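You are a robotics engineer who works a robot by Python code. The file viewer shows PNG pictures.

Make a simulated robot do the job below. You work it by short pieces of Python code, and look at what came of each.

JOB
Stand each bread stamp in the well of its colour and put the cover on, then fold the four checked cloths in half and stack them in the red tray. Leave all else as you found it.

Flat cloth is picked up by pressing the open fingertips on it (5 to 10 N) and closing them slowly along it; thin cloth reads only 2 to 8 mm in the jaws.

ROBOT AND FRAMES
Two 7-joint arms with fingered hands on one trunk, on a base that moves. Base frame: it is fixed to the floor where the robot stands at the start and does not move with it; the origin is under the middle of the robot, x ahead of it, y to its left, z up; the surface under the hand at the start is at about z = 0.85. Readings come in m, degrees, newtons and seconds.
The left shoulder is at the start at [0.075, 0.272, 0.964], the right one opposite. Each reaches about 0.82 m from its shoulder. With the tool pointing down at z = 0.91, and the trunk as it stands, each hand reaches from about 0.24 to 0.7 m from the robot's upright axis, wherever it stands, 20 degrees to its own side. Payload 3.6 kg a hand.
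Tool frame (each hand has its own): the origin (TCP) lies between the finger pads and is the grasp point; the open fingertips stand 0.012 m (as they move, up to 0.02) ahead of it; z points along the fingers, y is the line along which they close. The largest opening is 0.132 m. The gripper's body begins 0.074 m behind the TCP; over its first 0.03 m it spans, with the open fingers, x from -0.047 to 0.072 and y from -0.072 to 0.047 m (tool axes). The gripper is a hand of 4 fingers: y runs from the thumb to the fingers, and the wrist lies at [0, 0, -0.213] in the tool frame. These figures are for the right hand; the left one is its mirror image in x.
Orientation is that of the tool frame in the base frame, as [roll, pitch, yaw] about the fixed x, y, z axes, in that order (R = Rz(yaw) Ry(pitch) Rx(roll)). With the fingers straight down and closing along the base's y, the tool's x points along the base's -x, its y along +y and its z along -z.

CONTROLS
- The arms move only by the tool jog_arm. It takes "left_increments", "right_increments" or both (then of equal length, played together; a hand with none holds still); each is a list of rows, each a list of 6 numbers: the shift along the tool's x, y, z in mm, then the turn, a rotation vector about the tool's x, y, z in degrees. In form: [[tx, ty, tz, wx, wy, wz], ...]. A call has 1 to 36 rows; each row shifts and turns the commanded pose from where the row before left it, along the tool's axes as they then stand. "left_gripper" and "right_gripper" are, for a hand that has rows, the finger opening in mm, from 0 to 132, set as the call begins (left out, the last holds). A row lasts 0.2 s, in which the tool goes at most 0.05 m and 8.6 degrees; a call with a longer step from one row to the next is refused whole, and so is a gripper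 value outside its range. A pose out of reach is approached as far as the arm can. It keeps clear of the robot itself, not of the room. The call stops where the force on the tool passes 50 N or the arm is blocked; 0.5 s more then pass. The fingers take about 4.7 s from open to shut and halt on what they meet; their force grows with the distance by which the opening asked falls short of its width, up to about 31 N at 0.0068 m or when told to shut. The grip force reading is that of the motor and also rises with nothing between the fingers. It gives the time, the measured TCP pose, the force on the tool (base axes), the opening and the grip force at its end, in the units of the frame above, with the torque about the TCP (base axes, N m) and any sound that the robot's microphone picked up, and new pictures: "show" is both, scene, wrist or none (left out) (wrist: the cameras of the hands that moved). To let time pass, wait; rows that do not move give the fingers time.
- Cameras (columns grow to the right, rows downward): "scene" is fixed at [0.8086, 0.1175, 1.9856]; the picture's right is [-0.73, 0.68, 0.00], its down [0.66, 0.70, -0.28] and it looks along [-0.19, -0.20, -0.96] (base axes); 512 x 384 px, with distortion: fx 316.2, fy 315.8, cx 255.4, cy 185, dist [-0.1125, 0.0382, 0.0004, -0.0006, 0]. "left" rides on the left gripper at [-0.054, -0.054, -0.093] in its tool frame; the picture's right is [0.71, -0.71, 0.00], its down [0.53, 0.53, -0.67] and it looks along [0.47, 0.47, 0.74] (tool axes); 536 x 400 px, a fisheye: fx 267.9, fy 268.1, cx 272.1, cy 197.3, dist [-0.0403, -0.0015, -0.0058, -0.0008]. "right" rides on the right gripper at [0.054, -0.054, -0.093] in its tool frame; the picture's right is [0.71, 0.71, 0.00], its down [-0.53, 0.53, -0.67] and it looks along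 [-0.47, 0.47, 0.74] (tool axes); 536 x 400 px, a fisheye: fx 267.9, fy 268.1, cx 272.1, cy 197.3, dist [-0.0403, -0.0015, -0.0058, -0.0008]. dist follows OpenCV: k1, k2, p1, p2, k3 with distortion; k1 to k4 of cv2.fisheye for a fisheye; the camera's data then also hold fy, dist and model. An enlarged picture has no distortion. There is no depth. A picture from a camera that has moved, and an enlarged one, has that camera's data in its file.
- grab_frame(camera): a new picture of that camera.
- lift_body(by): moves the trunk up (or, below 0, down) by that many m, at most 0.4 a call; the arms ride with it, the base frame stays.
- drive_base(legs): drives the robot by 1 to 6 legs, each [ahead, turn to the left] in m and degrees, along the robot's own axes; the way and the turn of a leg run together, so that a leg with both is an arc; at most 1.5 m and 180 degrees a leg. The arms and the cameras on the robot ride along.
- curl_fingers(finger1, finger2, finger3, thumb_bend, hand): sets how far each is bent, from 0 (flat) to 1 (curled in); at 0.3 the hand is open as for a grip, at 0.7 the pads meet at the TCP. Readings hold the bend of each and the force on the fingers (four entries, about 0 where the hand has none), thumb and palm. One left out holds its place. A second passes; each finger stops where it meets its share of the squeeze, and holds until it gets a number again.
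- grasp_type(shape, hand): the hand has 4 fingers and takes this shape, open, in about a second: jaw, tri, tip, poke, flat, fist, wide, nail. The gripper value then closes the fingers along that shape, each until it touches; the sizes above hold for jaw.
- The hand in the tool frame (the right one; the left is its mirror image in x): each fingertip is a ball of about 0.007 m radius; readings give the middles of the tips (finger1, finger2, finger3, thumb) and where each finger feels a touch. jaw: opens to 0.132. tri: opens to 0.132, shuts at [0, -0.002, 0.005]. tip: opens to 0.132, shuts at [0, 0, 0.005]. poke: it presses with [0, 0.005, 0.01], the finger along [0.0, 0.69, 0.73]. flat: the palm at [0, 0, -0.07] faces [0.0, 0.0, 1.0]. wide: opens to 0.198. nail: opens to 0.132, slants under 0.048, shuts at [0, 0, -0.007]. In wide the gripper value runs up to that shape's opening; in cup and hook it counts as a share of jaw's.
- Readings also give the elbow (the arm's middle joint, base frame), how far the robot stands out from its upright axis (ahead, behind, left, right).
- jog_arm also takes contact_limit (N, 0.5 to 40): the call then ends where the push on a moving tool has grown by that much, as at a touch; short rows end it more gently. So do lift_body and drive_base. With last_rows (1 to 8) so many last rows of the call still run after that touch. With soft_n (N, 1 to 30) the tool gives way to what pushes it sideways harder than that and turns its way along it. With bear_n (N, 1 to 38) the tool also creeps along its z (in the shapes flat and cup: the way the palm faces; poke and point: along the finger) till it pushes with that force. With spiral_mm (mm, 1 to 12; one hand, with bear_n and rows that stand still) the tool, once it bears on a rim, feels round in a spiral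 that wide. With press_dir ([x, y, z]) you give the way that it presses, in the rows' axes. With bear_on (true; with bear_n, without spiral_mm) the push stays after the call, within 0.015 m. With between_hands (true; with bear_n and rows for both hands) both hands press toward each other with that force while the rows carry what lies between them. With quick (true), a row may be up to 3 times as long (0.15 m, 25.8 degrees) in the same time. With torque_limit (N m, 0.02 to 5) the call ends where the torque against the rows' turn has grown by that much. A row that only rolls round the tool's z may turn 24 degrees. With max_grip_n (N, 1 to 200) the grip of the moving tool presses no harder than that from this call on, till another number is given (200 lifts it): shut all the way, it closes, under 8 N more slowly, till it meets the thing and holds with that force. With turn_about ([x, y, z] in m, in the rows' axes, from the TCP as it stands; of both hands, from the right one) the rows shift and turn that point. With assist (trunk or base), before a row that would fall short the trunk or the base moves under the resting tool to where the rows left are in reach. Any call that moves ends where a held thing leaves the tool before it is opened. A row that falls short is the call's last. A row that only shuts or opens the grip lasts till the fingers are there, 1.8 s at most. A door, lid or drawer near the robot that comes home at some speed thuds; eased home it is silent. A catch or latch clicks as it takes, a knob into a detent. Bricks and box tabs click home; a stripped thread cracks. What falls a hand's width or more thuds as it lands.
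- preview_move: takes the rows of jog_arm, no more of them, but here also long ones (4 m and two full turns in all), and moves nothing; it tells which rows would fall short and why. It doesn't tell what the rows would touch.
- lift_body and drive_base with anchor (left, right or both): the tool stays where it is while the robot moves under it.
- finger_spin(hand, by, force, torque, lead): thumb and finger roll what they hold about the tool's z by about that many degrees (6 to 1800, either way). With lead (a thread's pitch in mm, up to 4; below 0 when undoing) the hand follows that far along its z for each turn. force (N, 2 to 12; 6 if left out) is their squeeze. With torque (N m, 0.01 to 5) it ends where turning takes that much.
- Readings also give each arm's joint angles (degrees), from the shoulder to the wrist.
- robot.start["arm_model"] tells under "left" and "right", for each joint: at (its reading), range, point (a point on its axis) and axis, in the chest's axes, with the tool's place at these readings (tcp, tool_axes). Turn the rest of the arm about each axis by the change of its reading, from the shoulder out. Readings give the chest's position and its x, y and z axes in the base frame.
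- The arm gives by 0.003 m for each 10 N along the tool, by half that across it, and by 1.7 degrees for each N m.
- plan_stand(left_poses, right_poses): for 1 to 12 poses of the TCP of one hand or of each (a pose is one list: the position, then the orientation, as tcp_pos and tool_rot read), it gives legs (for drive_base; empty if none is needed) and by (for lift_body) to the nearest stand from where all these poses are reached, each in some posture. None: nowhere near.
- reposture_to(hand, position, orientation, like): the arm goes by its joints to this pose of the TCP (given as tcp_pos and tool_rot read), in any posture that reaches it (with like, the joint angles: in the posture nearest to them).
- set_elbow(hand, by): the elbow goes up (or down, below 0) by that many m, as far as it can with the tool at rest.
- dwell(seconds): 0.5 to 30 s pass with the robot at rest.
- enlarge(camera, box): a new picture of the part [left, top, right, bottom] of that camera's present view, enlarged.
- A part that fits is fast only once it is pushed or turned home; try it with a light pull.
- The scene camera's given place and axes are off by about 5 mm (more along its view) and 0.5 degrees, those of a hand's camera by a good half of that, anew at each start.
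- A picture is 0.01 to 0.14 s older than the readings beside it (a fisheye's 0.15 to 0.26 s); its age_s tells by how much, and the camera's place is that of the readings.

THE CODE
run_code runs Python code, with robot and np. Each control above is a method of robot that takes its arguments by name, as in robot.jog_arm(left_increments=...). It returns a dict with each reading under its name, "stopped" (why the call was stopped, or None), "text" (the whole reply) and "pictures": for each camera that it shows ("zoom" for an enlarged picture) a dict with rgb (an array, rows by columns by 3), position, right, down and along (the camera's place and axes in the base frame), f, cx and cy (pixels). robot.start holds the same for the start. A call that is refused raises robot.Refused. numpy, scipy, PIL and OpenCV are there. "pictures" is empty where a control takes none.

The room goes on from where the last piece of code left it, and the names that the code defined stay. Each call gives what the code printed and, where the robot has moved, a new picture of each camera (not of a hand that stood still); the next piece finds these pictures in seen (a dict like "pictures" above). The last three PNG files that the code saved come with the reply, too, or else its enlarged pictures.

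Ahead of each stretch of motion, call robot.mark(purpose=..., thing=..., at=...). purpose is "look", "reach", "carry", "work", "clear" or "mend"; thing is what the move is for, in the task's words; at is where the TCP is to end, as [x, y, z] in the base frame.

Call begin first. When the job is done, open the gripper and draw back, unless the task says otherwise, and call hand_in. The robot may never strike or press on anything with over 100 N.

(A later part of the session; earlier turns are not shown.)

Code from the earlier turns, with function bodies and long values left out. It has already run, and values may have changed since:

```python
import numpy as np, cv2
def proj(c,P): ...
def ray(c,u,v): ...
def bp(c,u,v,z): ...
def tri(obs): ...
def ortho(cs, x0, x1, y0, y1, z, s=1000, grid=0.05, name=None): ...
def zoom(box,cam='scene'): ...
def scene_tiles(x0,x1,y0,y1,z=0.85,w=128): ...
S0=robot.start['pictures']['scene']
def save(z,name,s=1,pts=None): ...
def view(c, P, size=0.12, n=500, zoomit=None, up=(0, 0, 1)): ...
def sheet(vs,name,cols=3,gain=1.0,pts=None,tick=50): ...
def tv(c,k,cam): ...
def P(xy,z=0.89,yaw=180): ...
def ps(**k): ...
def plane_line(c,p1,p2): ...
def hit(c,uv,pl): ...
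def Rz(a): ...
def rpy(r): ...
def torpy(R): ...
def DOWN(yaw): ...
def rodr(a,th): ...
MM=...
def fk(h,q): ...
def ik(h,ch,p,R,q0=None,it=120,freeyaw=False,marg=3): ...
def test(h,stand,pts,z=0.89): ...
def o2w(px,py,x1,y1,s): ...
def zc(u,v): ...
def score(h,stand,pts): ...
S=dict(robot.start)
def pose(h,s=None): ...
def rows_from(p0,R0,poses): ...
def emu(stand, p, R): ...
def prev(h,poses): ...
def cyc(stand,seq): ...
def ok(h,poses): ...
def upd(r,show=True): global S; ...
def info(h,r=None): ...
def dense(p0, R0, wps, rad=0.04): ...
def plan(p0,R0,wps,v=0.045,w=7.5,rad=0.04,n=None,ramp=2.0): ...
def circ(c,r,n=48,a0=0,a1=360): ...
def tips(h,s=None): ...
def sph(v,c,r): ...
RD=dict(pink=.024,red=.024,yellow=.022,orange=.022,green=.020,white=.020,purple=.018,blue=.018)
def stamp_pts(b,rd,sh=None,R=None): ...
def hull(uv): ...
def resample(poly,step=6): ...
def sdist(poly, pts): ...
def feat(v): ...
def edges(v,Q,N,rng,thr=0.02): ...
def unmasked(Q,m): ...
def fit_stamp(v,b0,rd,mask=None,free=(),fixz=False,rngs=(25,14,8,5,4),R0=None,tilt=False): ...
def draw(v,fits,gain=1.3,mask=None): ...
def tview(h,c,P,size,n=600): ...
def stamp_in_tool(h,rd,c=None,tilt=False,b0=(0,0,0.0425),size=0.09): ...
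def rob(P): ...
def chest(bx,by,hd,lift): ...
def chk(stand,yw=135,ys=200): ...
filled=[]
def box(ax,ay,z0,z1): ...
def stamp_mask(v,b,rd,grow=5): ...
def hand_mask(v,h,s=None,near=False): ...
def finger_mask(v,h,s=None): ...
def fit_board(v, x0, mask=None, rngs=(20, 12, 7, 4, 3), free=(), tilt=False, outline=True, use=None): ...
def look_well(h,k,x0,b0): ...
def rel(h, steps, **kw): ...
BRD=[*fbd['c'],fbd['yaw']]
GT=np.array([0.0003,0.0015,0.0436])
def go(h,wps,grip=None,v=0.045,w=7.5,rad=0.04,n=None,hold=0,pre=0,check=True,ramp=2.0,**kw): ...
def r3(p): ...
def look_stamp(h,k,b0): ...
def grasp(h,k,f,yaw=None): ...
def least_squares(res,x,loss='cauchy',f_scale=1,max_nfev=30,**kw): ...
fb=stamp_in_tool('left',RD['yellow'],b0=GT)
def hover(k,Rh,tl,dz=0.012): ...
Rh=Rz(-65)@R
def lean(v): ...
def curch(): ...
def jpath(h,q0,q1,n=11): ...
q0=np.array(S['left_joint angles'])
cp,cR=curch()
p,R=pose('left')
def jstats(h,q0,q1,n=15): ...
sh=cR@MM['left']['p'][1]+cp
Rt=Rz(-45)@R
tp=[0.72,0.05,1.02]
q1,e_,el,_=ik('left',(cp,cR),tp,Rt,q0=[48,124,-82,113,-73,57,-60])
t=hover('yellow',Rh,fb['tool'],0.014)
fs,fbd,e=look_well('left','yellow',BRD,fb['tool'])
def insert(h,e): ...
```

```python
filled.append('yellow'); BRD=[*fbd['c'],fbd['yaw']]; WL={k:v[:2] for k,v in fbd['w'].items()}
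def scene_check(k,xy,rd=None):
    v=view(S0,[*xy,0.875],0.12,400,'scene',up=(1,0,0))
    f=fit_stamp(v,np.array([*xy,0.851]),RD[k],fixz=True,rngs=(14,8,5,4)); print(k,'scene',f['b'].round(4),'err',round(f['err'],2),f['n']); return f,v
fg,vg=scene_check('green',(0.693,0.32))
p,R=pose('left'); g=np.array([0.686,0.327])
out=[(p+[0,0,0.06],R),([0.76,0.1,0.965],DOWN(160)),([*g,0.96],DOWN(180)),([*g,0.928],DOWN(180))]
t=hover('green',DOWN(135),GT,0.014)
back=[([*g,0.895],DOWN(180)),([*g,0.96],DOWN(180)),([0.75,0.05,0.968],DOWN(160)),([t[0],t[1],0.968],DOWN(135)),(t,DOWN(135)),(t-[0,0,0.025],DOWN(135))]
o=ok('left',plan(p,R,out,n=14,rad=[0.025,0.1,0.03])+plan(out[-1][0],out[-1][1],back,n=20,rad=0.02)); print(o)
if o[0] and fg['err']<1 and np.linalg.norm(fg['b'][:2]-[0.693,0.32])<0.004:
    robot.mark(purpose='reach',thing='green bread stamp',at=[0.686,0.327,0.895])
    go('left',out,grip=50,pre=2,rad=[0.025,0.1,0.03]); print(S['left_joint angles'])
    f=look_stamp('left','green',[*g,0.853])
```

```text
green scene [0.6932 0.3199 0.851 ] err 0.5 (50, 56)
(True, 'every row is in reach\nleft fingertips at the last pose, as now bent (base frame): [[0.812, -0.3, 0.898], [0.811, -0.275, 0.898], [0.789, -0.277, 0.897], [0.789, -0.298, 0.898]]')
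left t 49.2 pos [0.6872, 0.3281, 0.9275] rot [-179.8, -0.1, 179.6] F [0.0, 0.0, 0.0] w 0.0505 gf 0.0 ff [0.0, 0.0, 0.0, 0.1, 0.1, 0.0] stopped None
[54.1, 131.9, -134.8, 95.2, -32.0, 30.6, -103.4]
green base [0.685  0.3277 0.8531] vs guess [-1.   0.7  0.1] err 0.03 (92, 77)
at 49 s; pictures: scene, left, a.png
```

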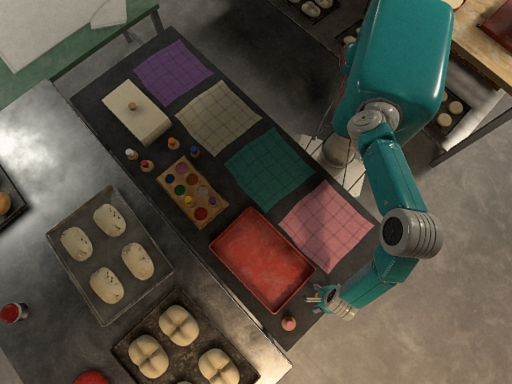

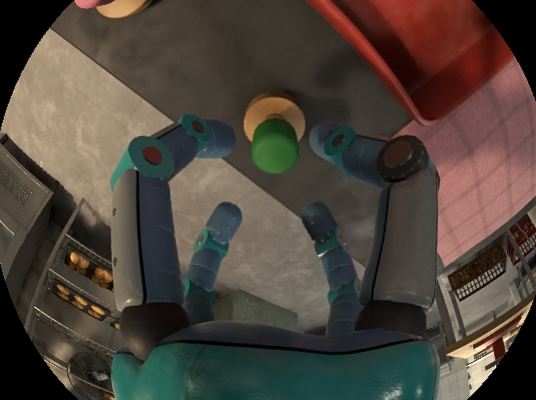

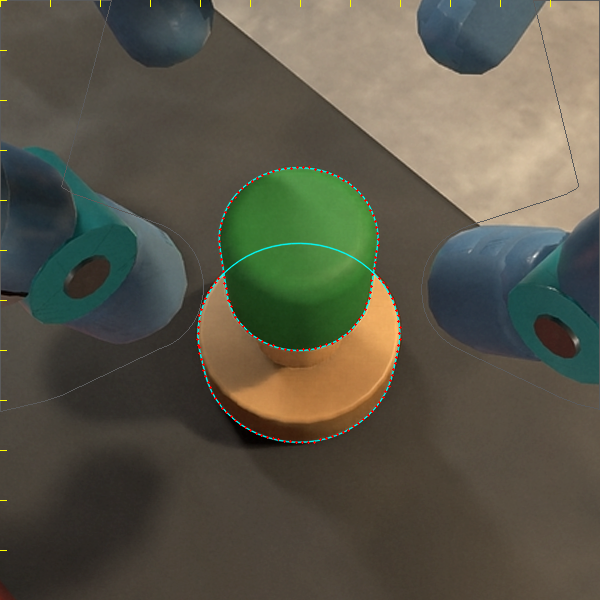

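```python
GT=np.array([0.0,0.0010,0.0430])
fb=grasp('left','green',f)
assert fb['err']<1 and S['left_grip_width']>0.015
def carry(h,k,fb,yaw,via=(),zc=0.972,rads=None):
    p,R=pose(h); Rh=DOWN(yaw); t=hover(k,Rh,fb['tool'],0.014)
    robot.mark(purpose='carry',thing=k+' bread stamp',at=r3(t-[0,0,0.023]))
    wps=[([p[0],p[1],zc],R)]+list(via)+[([t[0],t[1],zc],Rh),(t,Rh)]
    go(h,wps,rad=rads or [0.025]+[0.1]*len(via)+[0.022]); print(S[h+'_joint angles'])
    return look_well(h,k,BRD,fb['tool'])
fs,fbd,e=carry('left','green',fb,135,via=[([0.75,0.05,0.972],DOWN(160))])
```

```text
left t 50.1 pos [0.6854, 0.3258, 0.8963] rot [-179.8, -0.2, 179.6] F [0.1, 0.1, 0.2] w 0.0505 gf 0.0 ff [0.0, 0.0, 0.1, 0.1, 0.1, 0.1] stopped None
miss [ 0.3 -1.   0.2]
left t 52.2 pos [0.6849, 0.3262, 0.8962] rot [-179.8, -0.1, 179.6] F [0.0, 0.1, 0.2] w 0.0232 gf 8.1 ff [7.3, 7.2, 7.3, 0.0, 6.1, 0.0] stopped None
stamp base [0.6856 0.3277 0.8532] in tool [-0.8  1.6 43. ] err 0.98 (70, 55) up [0. 0. 1.]
left t 56.4 pos [0.8018, -0.2865, 0.9246] rot [179.8, 0.1, 135.4] F [0.1, -0.1, -0.2] w 0.023 gf 12.0 ff [10.5, 10.4, 9.2, 0.0, 9.6, 0.0] stopped None
[64.1, 54.7, -66.1, 38.8, -91.3, 79.0, -76.9]
stamp base [ 0.8028 -0.2863  0.8818] in tool [-0.5  0.7 42.8] err 0.01 (69, 55) up [0. 0. 1.]
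board [ 0.7724 -0.2555  0.8709] yaw -0.96 up [ 0. -0.  1.] err 0.58 {'red': 9, 'green': 32, 'blue': 79, 'orange': 49, 'pink': 117, 'o': 137} {}
well - stamp (mm) [ -1.    0.3 -10.9]
at 56 s; pictures: scene, left, a.png
```

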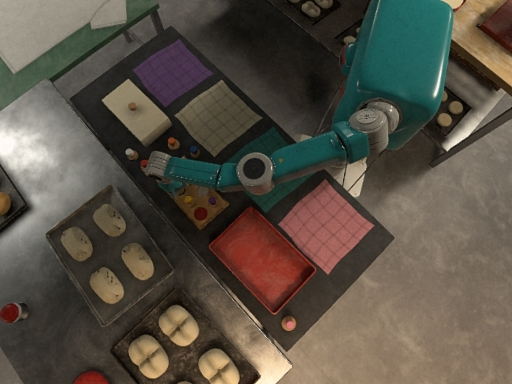

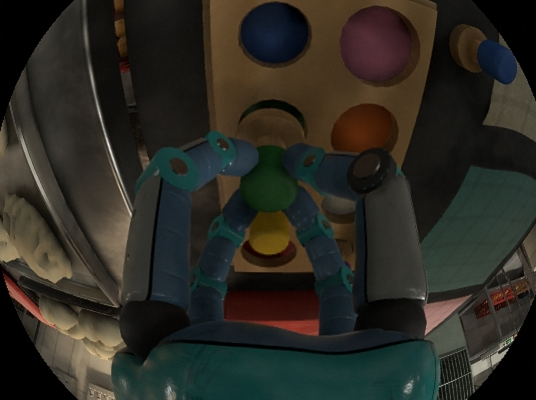

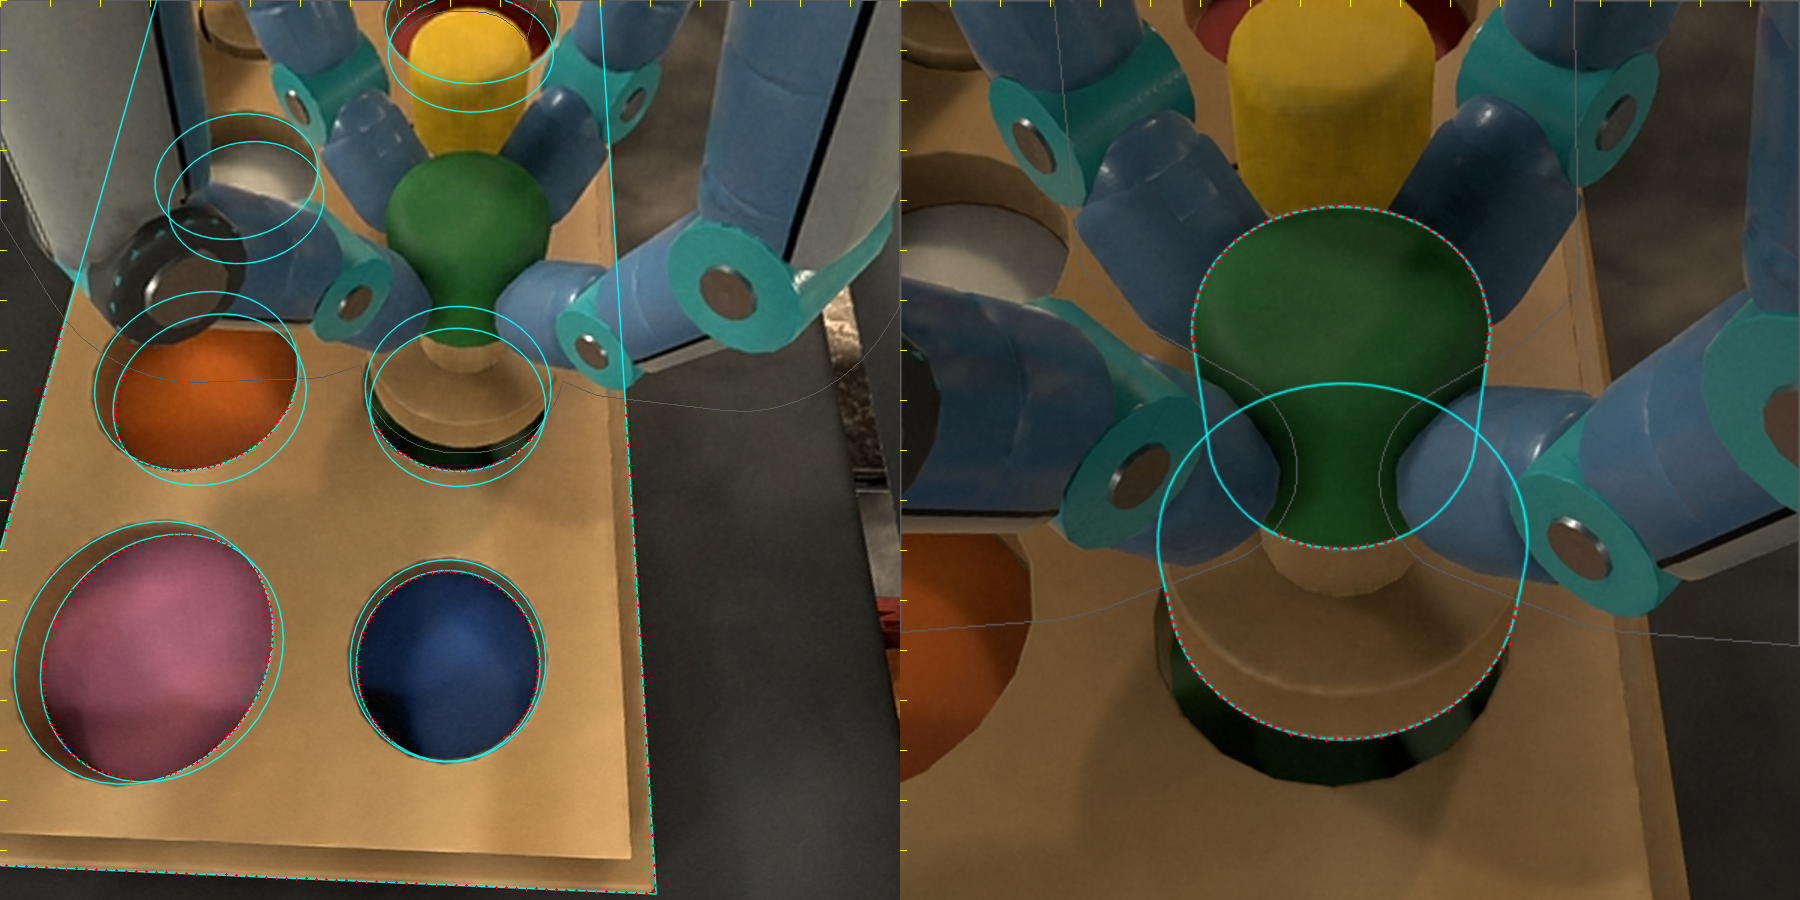

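```python
def done(k,fbd):
    global BRD,WL
    filled.append(k); BRD=[*fbd['c'],fbd['yaw']]; WL={k:v[:2] for k,v in fbd['w'].items()}
sunk=insert('left',e)
assert sunk>0.0055
done('green',fbd)
fg,vg=scene_check('pink',(0.835,0.309))
p,R=pose('left'); g=fg['b'][:2]+[-0.007,0.008]
out=[(p+[0,0,0.055],R),([0.82,0.05,0.965],DOWN(160)),([*g,0.96],DOWN(180)),([*g,0.928],DOWN(180))]
t=hover('pink',DOWN(135),GT,0.014)
back=[([*g,0.895],DOWN(180)),([*g,0.97],DOWN(180)),([0.79,0.0,0.972],DOWN(160)),([t[0],t[1],0.972],DOWN(135)),(t,DOWN(135)),(t-[0,0,0.025],DOWN(135))]
o=ok('left',plan(p,R,out,n=14,rad=[0.025,0.1,0.03])+plan(out[-1][0],out[-1][1],back,n=20,rad=0.02)); print(o)
if o[0] and fg['err']<1 and np.linalg.norm(fg['b'][:2]-[0.835,0.309])<0.004:
    robot.mark(purpose='reach',thing='pink bread stamp',at=r3([*g,0.895]))
    go('left',out,grip=50,pre=2,rad=[0.025,0.1,0.03]); print(S['left_joint angles'])
    f=look_stamp('left','pink',[*g,0.853])
```

```text
left t 58.2 pos [0.8007, -0.287, 0.9058] rot [179.8, 0.2, 135.4] F [-0.1, 0.0, -0.3] w 0.023 gf 12.2 ff [10.7, 10.4, 9.4, 0.0, 9.7, 0.1] stopped stopped in row 7 (left hand): the force on the tool changed by as much as was asked; the commanded pose now lies on the row's line, as far along as the tool got
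sunk below the rim (mm) 7.9
pink scene [0.8347 0.3081 0.851 ] err 0.46 (49, 84)
(True, 'every row is in reach\nleft fingertips at the last pose, as now bent (base frame): [[0.753, -0.358, 0.899], [0.752, -0.333, 0.898], [0.729, -0.335, 0.899], [0.729, -0.356, 0.899]]')
left t 63.3 pos [0.829, 0.3175, 0.9289] rot [180.0, -0.2, 179.7] F [0.0, -0.1, 0.0] w 0.051 gf 0.0 ff [0.1, 0.1, 0.0, 0.0, 0.1, 0.1] stopped None
[10.8, 107.4, -96.8, 56.4, -4.2, 51.3, -114.4]
pink base [0.8274 0.3174 0.853 ] vs guess [-0.3  1.3 -0. ] err 0.46 (92, 81)
at 63 s; pictures: scene, left, a.png
```

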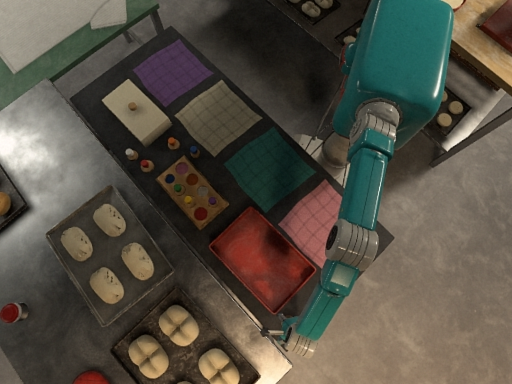

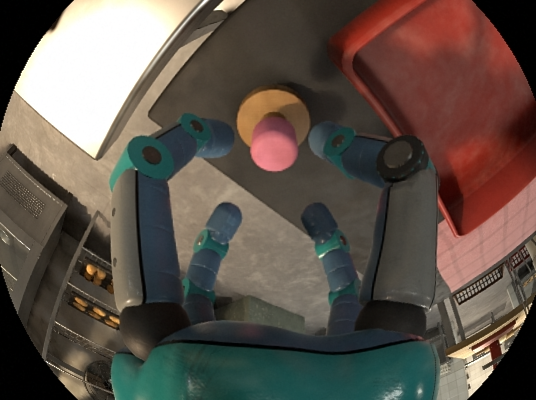

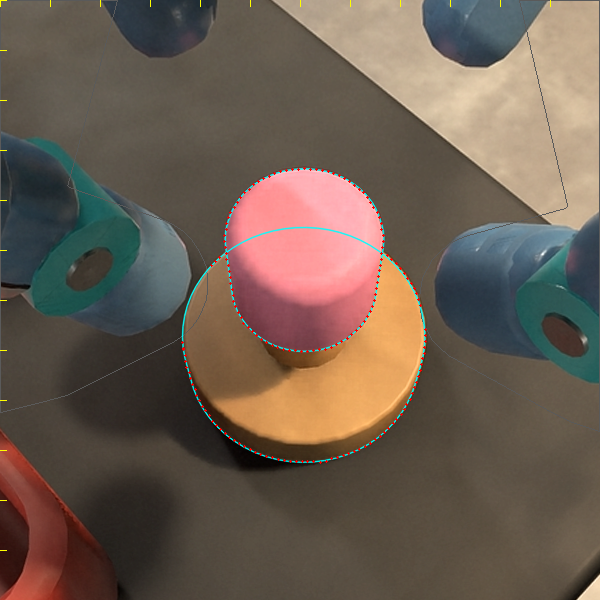

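```python
fb=grasp('left','pink',f)
assert fb['err']<1.2 and S['left_grip_width']>0.015
fs,fbd,e=carry('left','pink',fb,135,via=[([0.79,0.0,0.972],DOWN(160))])
```

```text
left t 64.3 pos [0.8278, 0.3156, 0.8964] rot [180.0, -0.1, 179.7] F [0.1, 0.1, 0.0] w 0.051 gf 0.0 ff [0.0, 0.0, 0.0, 0.0, 0.0, 0.0] stopped None
miss [ 0.3 -0.8  0.4]
left t 66.4 pos [0.8276, 0.3157, 0.8964] rot [180.0, -0.1, 179.7] F [0.2, 0.1, 0.0] w 0.0219 gf 8.4 ff [7.2, 7.7, 7.1, 0.0, 7.4, 0.0] stopped None
stamp base [0.8274 0.3171 0.8549] in tool [ 0.2  1.4 41.5] err 0.48 (69, 61) up [0. 0. 1.]
left t 70.9 pos [0.7423, -0.3465, 0.9246] rot [179.8, -0.1, 135.3] F [-0.3, 0.1, -0.3] w 0.0224 gf 9.5 ff [7.5, 8.3, 7.0, 0.0, 8.3, 0.0] stopped None
[65.0, 47.5, -60.3, 42.0, -99.3, 82.3, -67.2]
stamp base [ 0.743  -0.3461  0.8836] in tool [-0.3  0.6 41. ] err 0.46 (69, 62) up [0. 0. 1.]
board [ 0.7736 -0.2576  0.8716] yaw -0.8 up [ 0. -0.  1.] err 0.7 {'blue': 40, 'white': 42, 'pink': 39, 'o': 100} {}
well - stamp (mm) [ -0.6  -1.  -12. ]
at 71 s; pictures: scene, left, a.png
```

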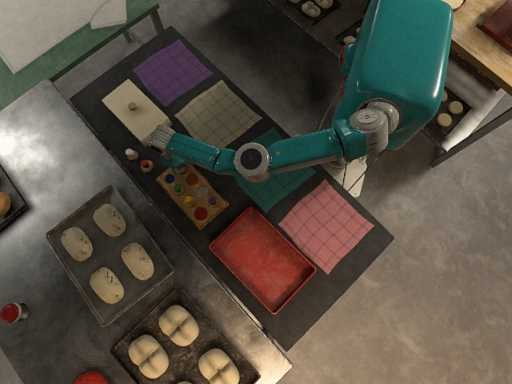

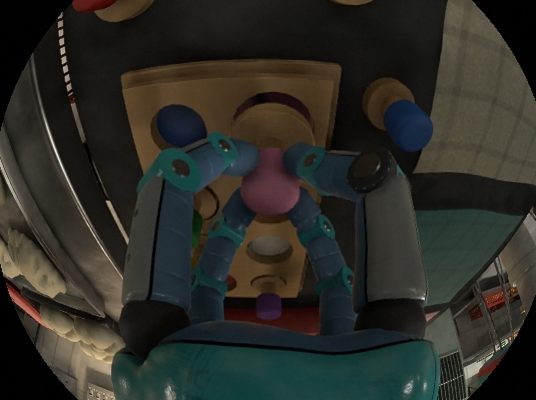

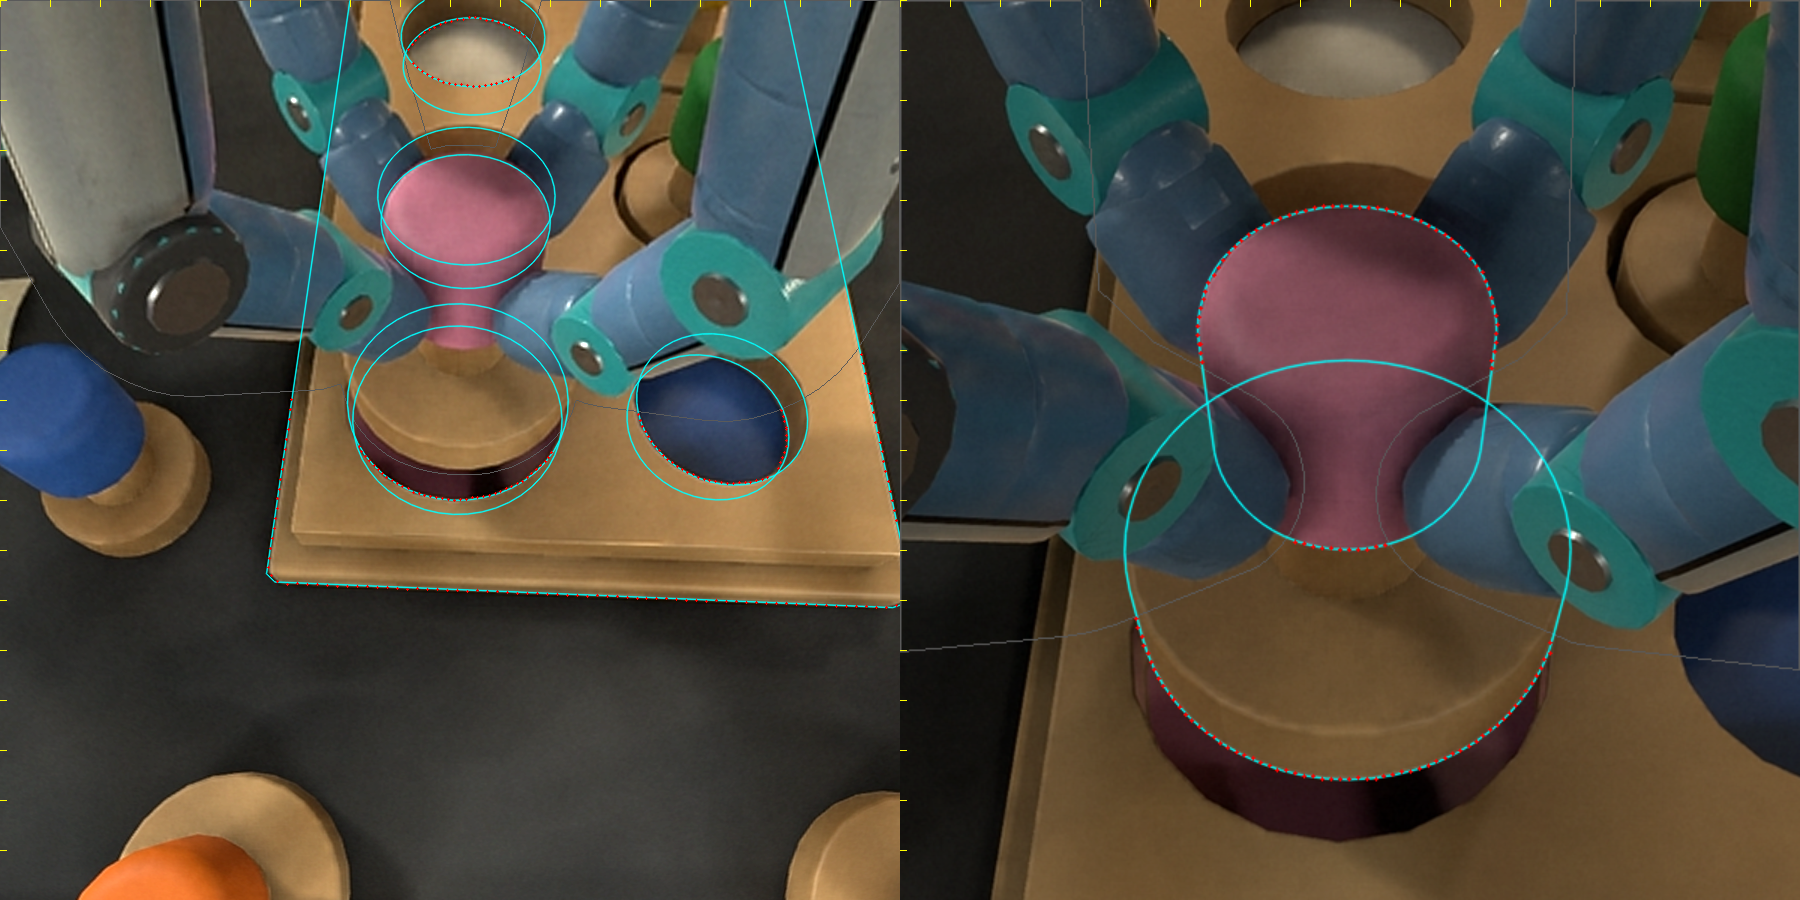

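```python
sunk=insert('left',e)
assert sunk>0.0055
done('pink',fbd)
ES={'blue':(0.664,-0.365),'orange':(0.703,-0.452),'red':(0.835,-0.451),'white':(0.851,-0.529)}
p,R=pose('left')
def chk2(stand,yw):
    pre=[(p+[0,0,0.06],R),(np.r_[ES['blue'],0.96],R),(np.r_[ES['blue'],0.896],R),(np.r_[ES['blue'],0.975],R)]
    seq=[]
    for k in ['blue','orange','red','white']:
        if k!='blue': seq+=[(ES[k],0.96,yw),(ES[k],0.896,yw),(ES[k],0.972,yw)]
        seq+=[(WL[k],0.972,yw),(WL[k],0.904,yw),(WL[k],0.96,yw)]
    seq+=[((0.727,-0.652),0.97,yw),((0.727,-0.652),0.93,yw),((0.727,-0.652),1.0,yw),((0.773,-0.257),1.0,yw),((0.773,-0.257),0.935,yw)]
    o=ok('left',pre+cyc(stand,seq)); print(stand,yw,o[0] or o[1][:200], score('left',stand,{**ES,'c':(0.727,-0.652,0.95)}))
for stand in [(0.113,-0.2,-84,0.3),(0.11,-0.23,-78,0.3),(0.12,-0.17,-84,0.3),(0.1,-0.25,-74,0.3)]:
    chk2(stand,135)
```

```text
left t 73.1 pos [0.7412, -0.3478, 0.9038] rot [179.8, 0.0, 135.4] F [0.0, 0.1, 1.9] w 0.0227 gf 11.5 ff [9.6, 11.0, 9.4, 0.0, 10.7, 0.1] stopped stopped in row 8 (left hand): the force on the tool changed by as much as was asked; the commanded pose now lies on the row's line, as far along as the tool got
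sunk below the rim (mm) 8.8
(0.113, -0.2, -84, 0.3) 135 REFUSED row 29 goes too far [0.338 0.415 0.522 0.575 0.562]
(0.11, -0.23, -78, 0.3) 135 REFUSED row 29 goes too far [0.34  0.417 0.524 0.578 0.563]
(0.12, -0.17, -84, 0.3) 135 REFUSED row 29 goes too far [0.347 0.428 0.531 0.587 0.582]
(0.1, -0.25, -74, 0.3) 135 REFUSED row 29 goes too far [0.35  0.426 0.535 0.587 0.57 ]
at 73 s; pictures: scene, left
```

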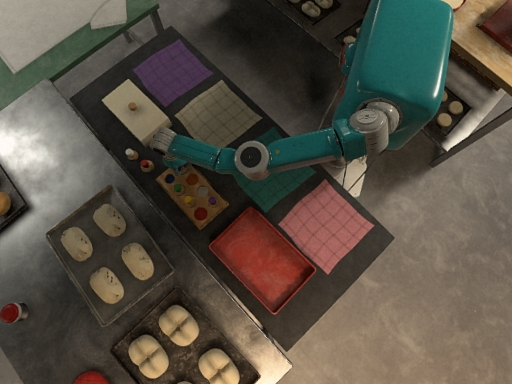

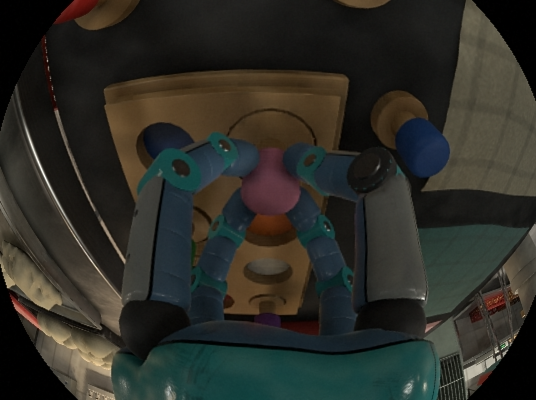

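```python
f=look_stamp('left','blue',[0.664,-0.365,0.853])
assert f['err']<1
p,R=pose('left'); g=(f['b']-R@GT)[:2]
robot.mark(purpose='reach',thing='blue bread stamp',at=r3([*g,0.896]))
go('left',[(p+[0,0,0.04],R),([*g,0.945],R),([*g,0.926],R)],grip=50,pre=2,rad=0.018,v=0.025,ramp=1.5)
f=look_stamp('left','blue',f['b'])
```

```text
blue base [ 0.6639 -0.3637  0.8527] vs guess [-0.1  1.3 -0.3] err 0.5 (71, 53)
left t 76.1 pos [0.6628, -0.3643, 0.9263] rot [179.8, 0.1, 135.4] F [-0.2, -0.1, 0.1] w 0.0505 gf 0.0 ff [0.1, 0.0, 0.1, 0.1, 0.0, 0.0] stopped None
blue base [ 0.6644 -0.3647  0.8479] vs guess [ 0.5 -1.  -4.8] err 0.48 (89, 65)
at 76 s; pictures: scene, left, a.png
```

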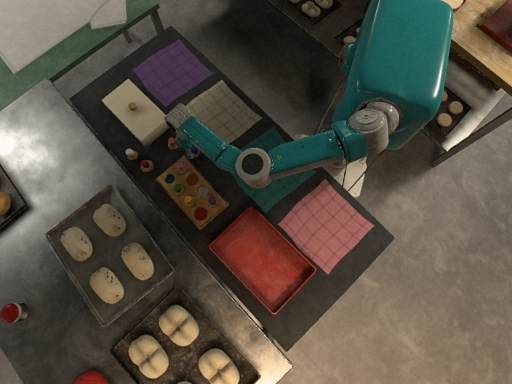

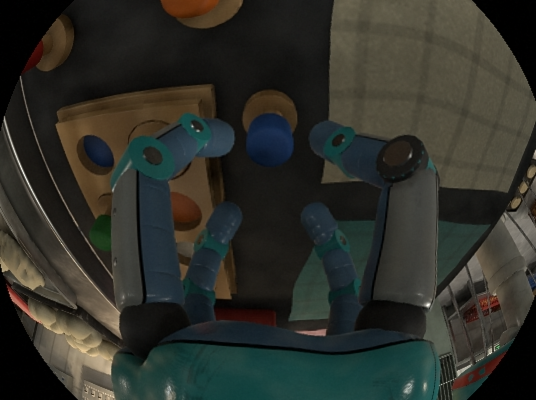

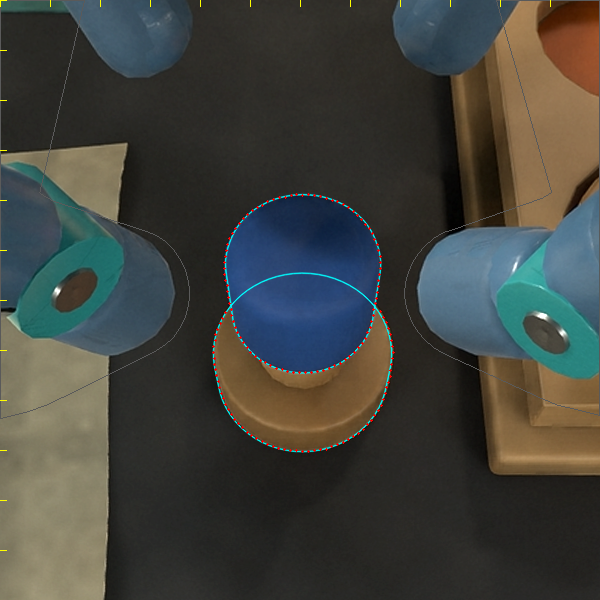

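```python
f2=fit_stamp(f['v'],np.r_[f['b'][:2],0.8505],RD['blue'],mask=f['m'],fixz=True,rngs=(10,6,4)); print(f2['b'],f2['err'])
fb=grasp('left','blue',f2)
assert fb['err']<1.2 and S['left_grip_width']>0.015
p,R=pose('left')
robot.mark(purpose='carry',thing='blue bread stamp',at=r3([*WL['blue'],0.905]))
pre=[([p[0],p[1],0.98],R)]
def chk2(stand,yw):
    seq=[]
    for k in ['blue','orange','red','white']:
        if k!='blue': seq+=[(ES[k],0.93,yw),(ES[k],0.896,yw)]
        seq+=[(WL[k],0.972,yw),(WL[k],0.904,yw)]
    seq+=[((0.727,-0.652),0.93,yw),((0.727,-0.652),1.0,yw),((0.773,-0.257),1.0,yw),((0.773,-0.257),0.935,yw)]
    o=ok('left',pre+cyc(stand,seq)); print(stand,yw,o[0] or o[1][:200])
for stand in [(0.113,-0.2,-84,0.3),(0.11,-0.23,-78,0.3),(0.12,-0.17,-84,0.3),(0.1,-0.25,-74,0.3),(0.115,-0.23,-84,0.3)]:
    chk2(stand,135)
```

```text
[ 0.66437212 -0.36570303  0.8505    ] 0.5337759435969929
left t 77.0 pos [0.6638, -0.3662, 0.8931] rot [179.8, 0.0, 135.3] F [-0.1, 0.2, 0.1] w 0.0505 gf 0.0 ff [0.0, 0.0, 0.1, 0.0, 0.1, 0.1] stopped None
miss [ 0.3  0.3 -0.4]
left t 78.9 pos [0.6639, -0.3662, 0.8933] rot [179.8, 0.1, 135.3] F [0.0, -0.1, 0.2] w 0.0205 gf 8.5 ff [7.8, 8.4, 7.8, 0.1, 9.1, 0.0] stopped None
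stamp base [ 0.6625 -0.3652  0.8527] in tool [ 1.8 -0.4 40.6] err 0.49 (73, 45) up [0. 0. 1.]
(0.113, -0.2, -84, 0.3) 135 True
(0.11, -0.23, -78, 0.3) 135 True
(0.12, -0.17, -84, 0.3) 135 True
(0.1, -0.25, -74, 0.3) 135 True
(0.115, -0.23, -84, 0.3) 135 True
at 79 s; pictures: scene, left, 647_zoom.png
```

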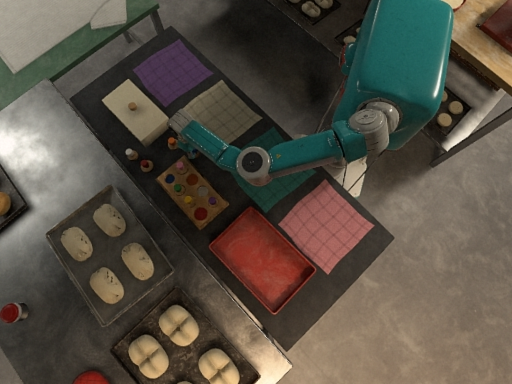

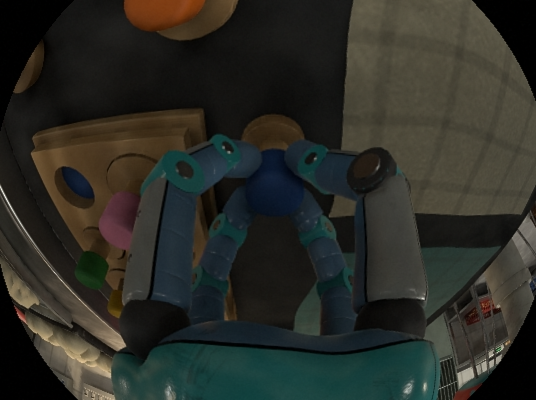

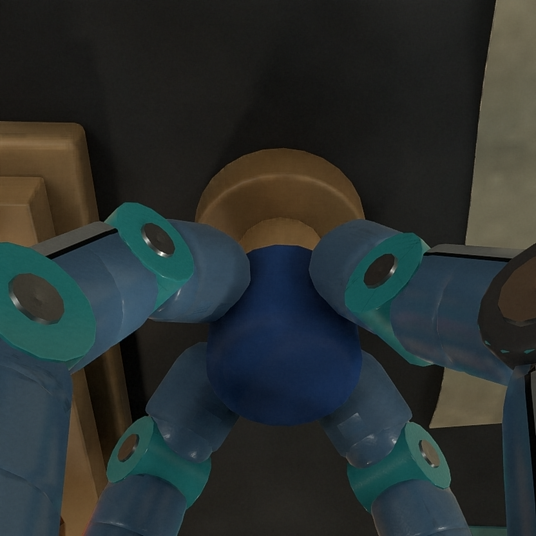

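```python
go('left',[([p[0],p[1],0.975],R),([0.73,-0.35,0.98],R)],v=0.035,rad=0.025)
r=upd(robot.drive_base(legs=[[0.05,-21],[0.135,0]],anchor='left')); info('left'); print(S['robot x, y, heading'],S['left_joint angles'],S['chest position']); print(r['text'][-250:])
```

```text
left t 80.8 pos [0.7301, -0.3504, 0.9797] rot [-180.0, -0.2, 135.2] F [-0.1, 0.0, -0.3] w 0.0205 gf 8.1 ff [7.7, 8.5, 7.8, 0.0, 9.1, 0.1] stopped None
left t 87.9 pos [0.7307, -0.3524, 0.9804] rot [-180.0, -0.2, 135.0] F [0.0, 0.0, -0.3] w 0.0205 gf 8.3 ff [7.8, 8.2, 7.6, 0.1, 8.8, 0.0] stopped None
[0.1265, -0.2163, -82.8] [22.9, 127.0, -67.3, 118.8, -67.9, 41.8, -55.5] [0.123, -0.2182, 1.2352]
p): [-0.512, 0.163]
robot x, y, heading: [0.1265, -0.2163, -82.8]
stands out: [0.58, 0.25, 0.64, 0.5]
chest position: [0.123, -0.2182, 1.2352]
chest axes: [[0.1196, -0.9928, -0.0088], [0.9928, 0.1196, -0.0001], [0.0012, -0.0087, 1.0]]
stops so far: 1
at 88 s; pictures: scene, right, left
```

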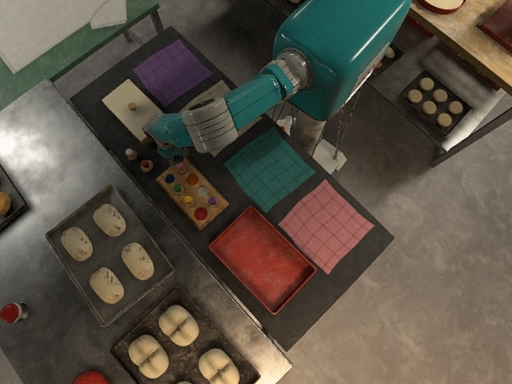

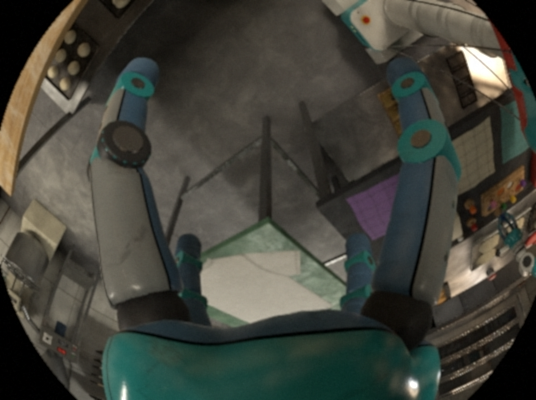

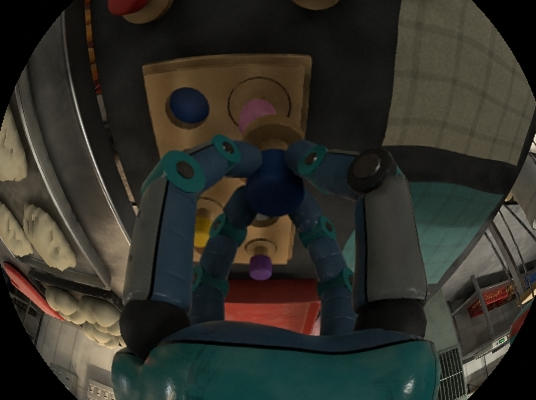

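```python
fs,fbd,e=look_well('left','blue',BRD,fb['tool'])
BRD=[*fbd['c'],fbd['yaw']]; WL={k:v[:2] for k,v in fbd['w'].items()}; BRD[2]=0.871
p,R=pose('left'); Rh=DOWN(135); t=hover('blue',Rh,fs['tool'],0.014)
go('left',[([t[0],t[1],0.972],Rh),(t,Rh)],rad=0.022,v=0.03,ramp=1.5); print(S['left_joint angles'])
fs,fbd,e=look_well('left','blue',BRD,fs['tool'])
```

```text
stamp base [ 0.7293 -0.3511  0.9396] in tool [ 1.7 -0.1 40.8] err 0.48 (72, 43) up [0. 0. 1.]
board [ 0.7716 -0.2573  0.8728] yaw -0.89 up [ 0. -0.  1.] err 0.38 {'blue': 72, 'o': 116} {}
well - stamp (mm) [ 70.8   3.4 -66.8]
left t 89.6 pos [0.8015, -0.3499, 0.926] rot [-179.9, 0.1, 135.0] F [0.0, -0.3, -0.2] w 0.0205 gf 8.9 ff [7.6, 8.9, 7.8, 0.0, 9.2, 0.0] stopped None
[21.6, 115.7, -72.1, 100.4, -63.3, 40.6, -69.0]
stamp base [ 0.8002 -0.349   0.8856] in tool [ 1.7 -0.2 40.4] err 0.53 (71, 44) up [0. 0. 1.]
board [ 0.7711 -0.2568  0.8721] yaw -0.67 up [ 0. -0.  1.] err 0.41 {'blue': 30, 'o': 97} {}
well - stamp (mm) [ -0.1   1.9 -13.5]
at 90 s; pictures: scene, left, a.png
```

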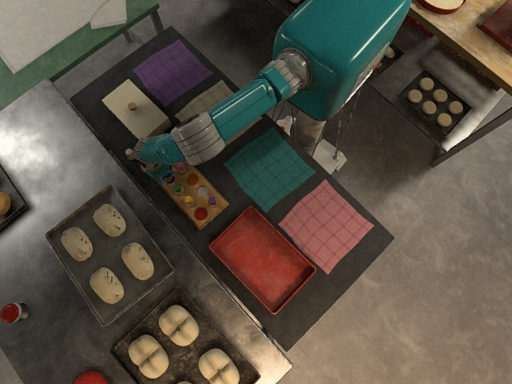

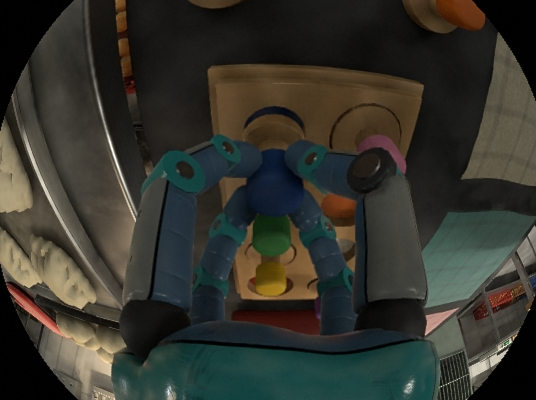

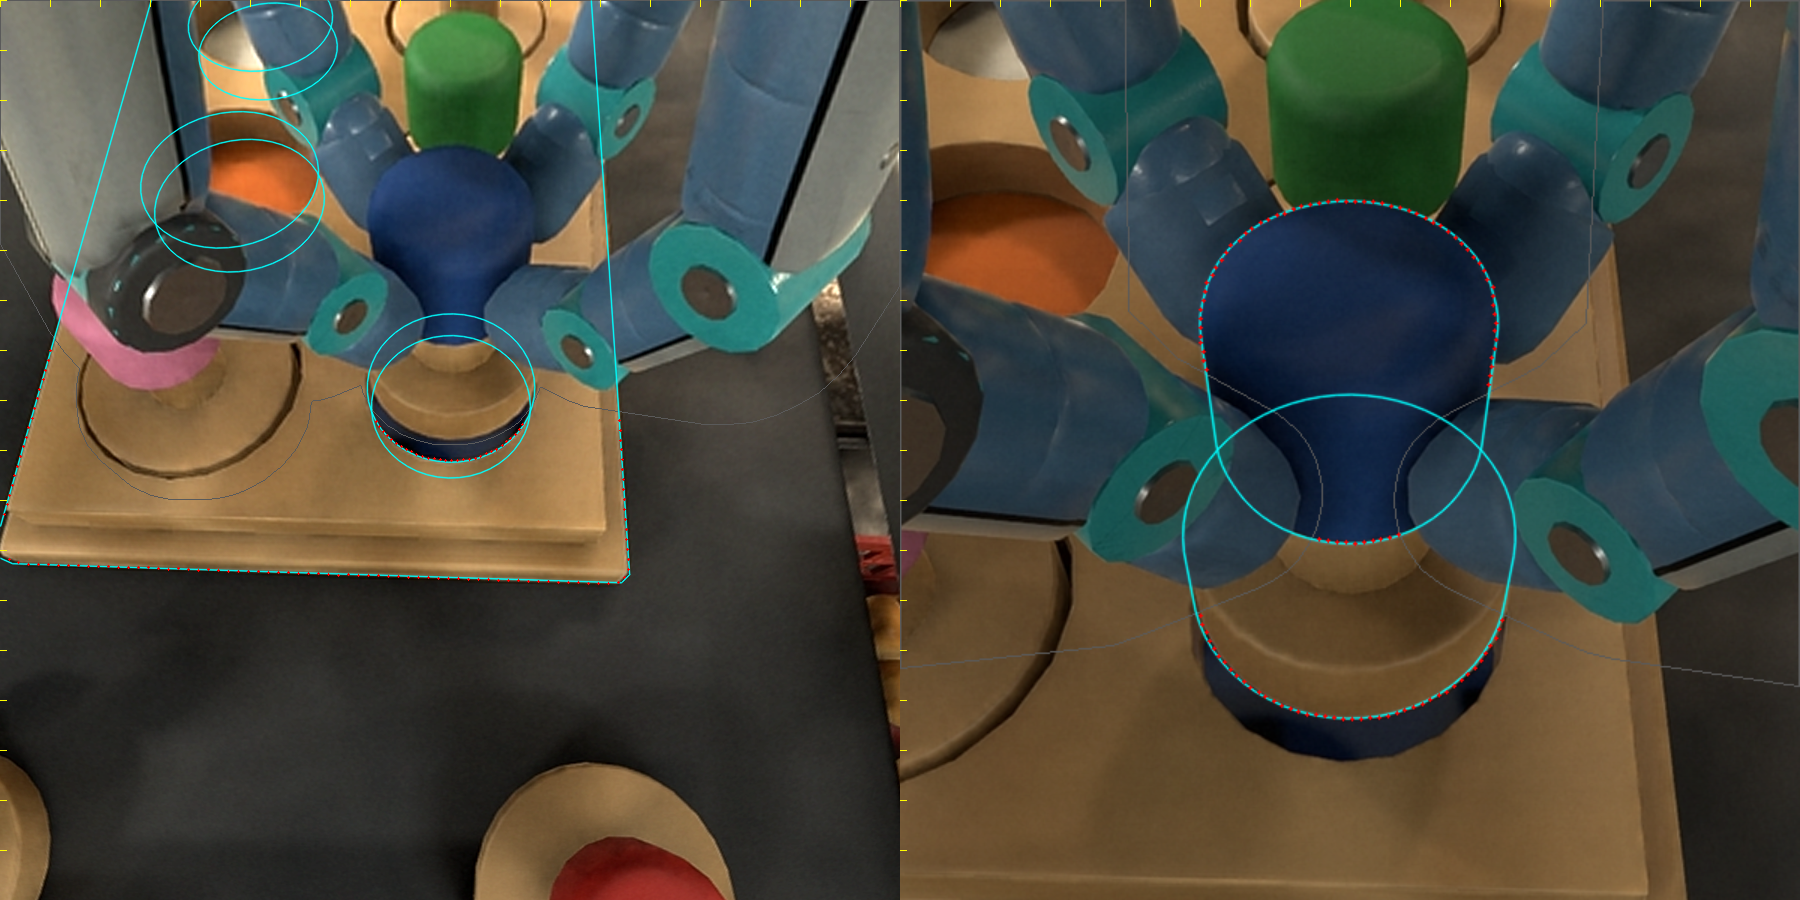

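```python
sunk=insert('left',e)
assert sunk>0.0055
done('blue',fbd); BRD[2]=0.871
SE={'orange':(0.7035,-0.459),'red':(0.8355,-0.459),'white':(0.8505,-0.536)}
def to_stamp(k,yaw,wyaw,zc=0.955):
    fg,vg=scene_check(k,SE[k])
    p,R=pose('left'); g=fg['b'][:2]+[-0.001,0.007]
    if fg['err']>1 or np.linalg.norm(fg['b'][:2]-SE[k])>0.004 or min(fg['n'])<25:
        sheet([draw(vg,[fg])],'b.png',cols=1); print('scene view of stamp doubtful'); g=np.array(SE[k])+[-0.001,0.007]
    Ry=DOWN(yaw); Rw=DOWN(wyaw)
    out=[([p[0],p[1],zc],R),([*g,zc],Ry),([*g,0.927],Ry)]
    t=hover(k,Rw,GT,0.014)
    back=[([*g,0.895],Ry),([*g,0.972],Ry),([t[0],t[1],0.972],Rw),(t,Rw),(t-[0,0,0.025],Rw),([t[0],t[1],0.955],Rw),([0.8,-0.5,0.955],Ry)]
    o=ok('left',plan(p,R,out,n=10,rad=0.02)+plan(out[-1][0],out[-1][1],back,n=26,rad=0.005,ramp=0.1)); print(o[0] or o[1])
    if not o[0]: return None
    robot.mark(purpose='reach',thing=k+' bread stamp',at=r3([*g,0.895]))
    go('left',out,grip=50,pre=2,rad=0.02,v=0.04,ramp=1.5); print(S['left_joint angles'])
    return look_stamp('left',k,[*g,0.852])
f=to_stamp('orange',135,135)
```

```text
left t 91.7 pos [0.8015, -0.3473, 0.904] rot [-179.9, 0.1, 134.9] F [0.3, -0.1, 0.4] w 0.0213 gf 11.3 ff [9.6, 11.1, 10.3, 0.0, 11.6, 0.0] stopped stopped in row 8 (left hand): the force on the tool changed by as much as was asked; the commanded pose now lies on the row's line, as far along as the tool got
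sunk below the rim (mm) 8.5
orange scene [ 0.7018 -0.456   0.851 ] err 1.2 (15, 22)
scene view of stamp doubtful
True
left t 94.8 pos [0.7021, -0.4527, 0.9264] rot [179.9, -0.1, 134.9] F [-0.1, -0.1, 0.0] w 0.0494 gf 0.0 ff [0.0, 0.0, 0.1, 0.0, 0.0, 0.1] stopped None
[26.6, 103.6, -56.8, 109.8, -86.1, 56.5, -35.4]
orange base [ 0.7022 -0.4493  0.8515] vs guess [-0.3  2.7 -0.5] err 0.47 (91, 86)
at 95 s; pictures: scene, left, b.png, a.png
```

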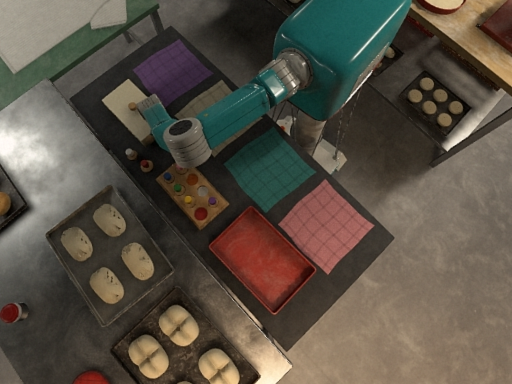

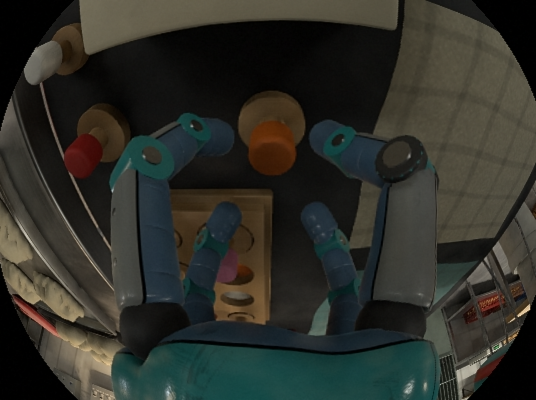

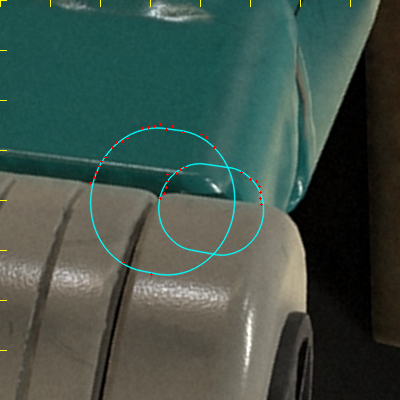

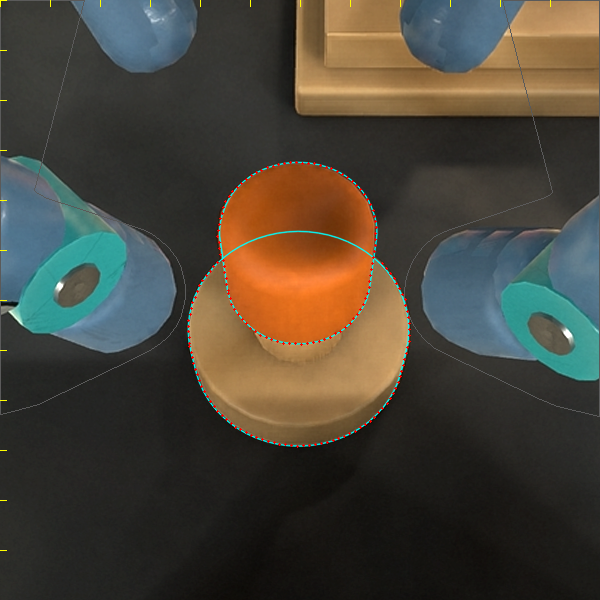

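```python
GT=np.array([0.0003,0.0008,0.0430])
fb=grasp('left','orange',f)
assert fb['err']<1.2 and S['left_grip_width']>0.015
fs,fbd,e=carry('left','orange',fb,135)
```

```text
left t 95.9 pos [0.7025, -0.4492, 0.8945] rot [179.9, -0.1, 134.9] F [0.3, -0.2, -0.1] w 0.0494 gf 0.1 ff [0.0, 0.1, 0.0, 0.0, 0.0, 0.0] stopped None
miss [ 0.6  1.  -0. ]
left t 97.6 pos [0.7026, -0.4501, 0.8946] rot [179.9, -0.1, 134.9] F [0.1, 0.0, -0.1] w 0.02 gf 8.1 ff [7.2, 9.5, 8.2, 0.0, 9.3, 0.0] stopped None
stamp base [ 0.7018 -0.4487  0.853 ] in tool [ 1.4  0.4 41.6] err 0.56 (73, 56) up [0. 0. 1.]
left t 99.9 pos [0.7406, -0.2867, 0.9263] rot [-179.9, -0.3, 135.0] F [0.0, 0.0, -0.2] w 0.02 gf 8.0 ff [6.9, 9.2, 7.9, 0.0, 9.0, 0.0] stopped None
[19.9, 125.4, -81.1, 118.7, -69.6, 27.5, -62.6]
stamp base [ 0.7397 -0.2855  0.885 ] in tool [ 1.3  0.3 41.3] err 0.5 (72, 57) up [0. 0. 1.]
board [ 0.7707 -0.2565  0.8722] yaw -0.92 up [ 0. -0.  1.] err 0.02 {'orange': 37, 'o': 137} {}
well - stamp (mm) [  0.6  -0.5 -12.8]
at 100 s; pictures: scene, left, a.png
```

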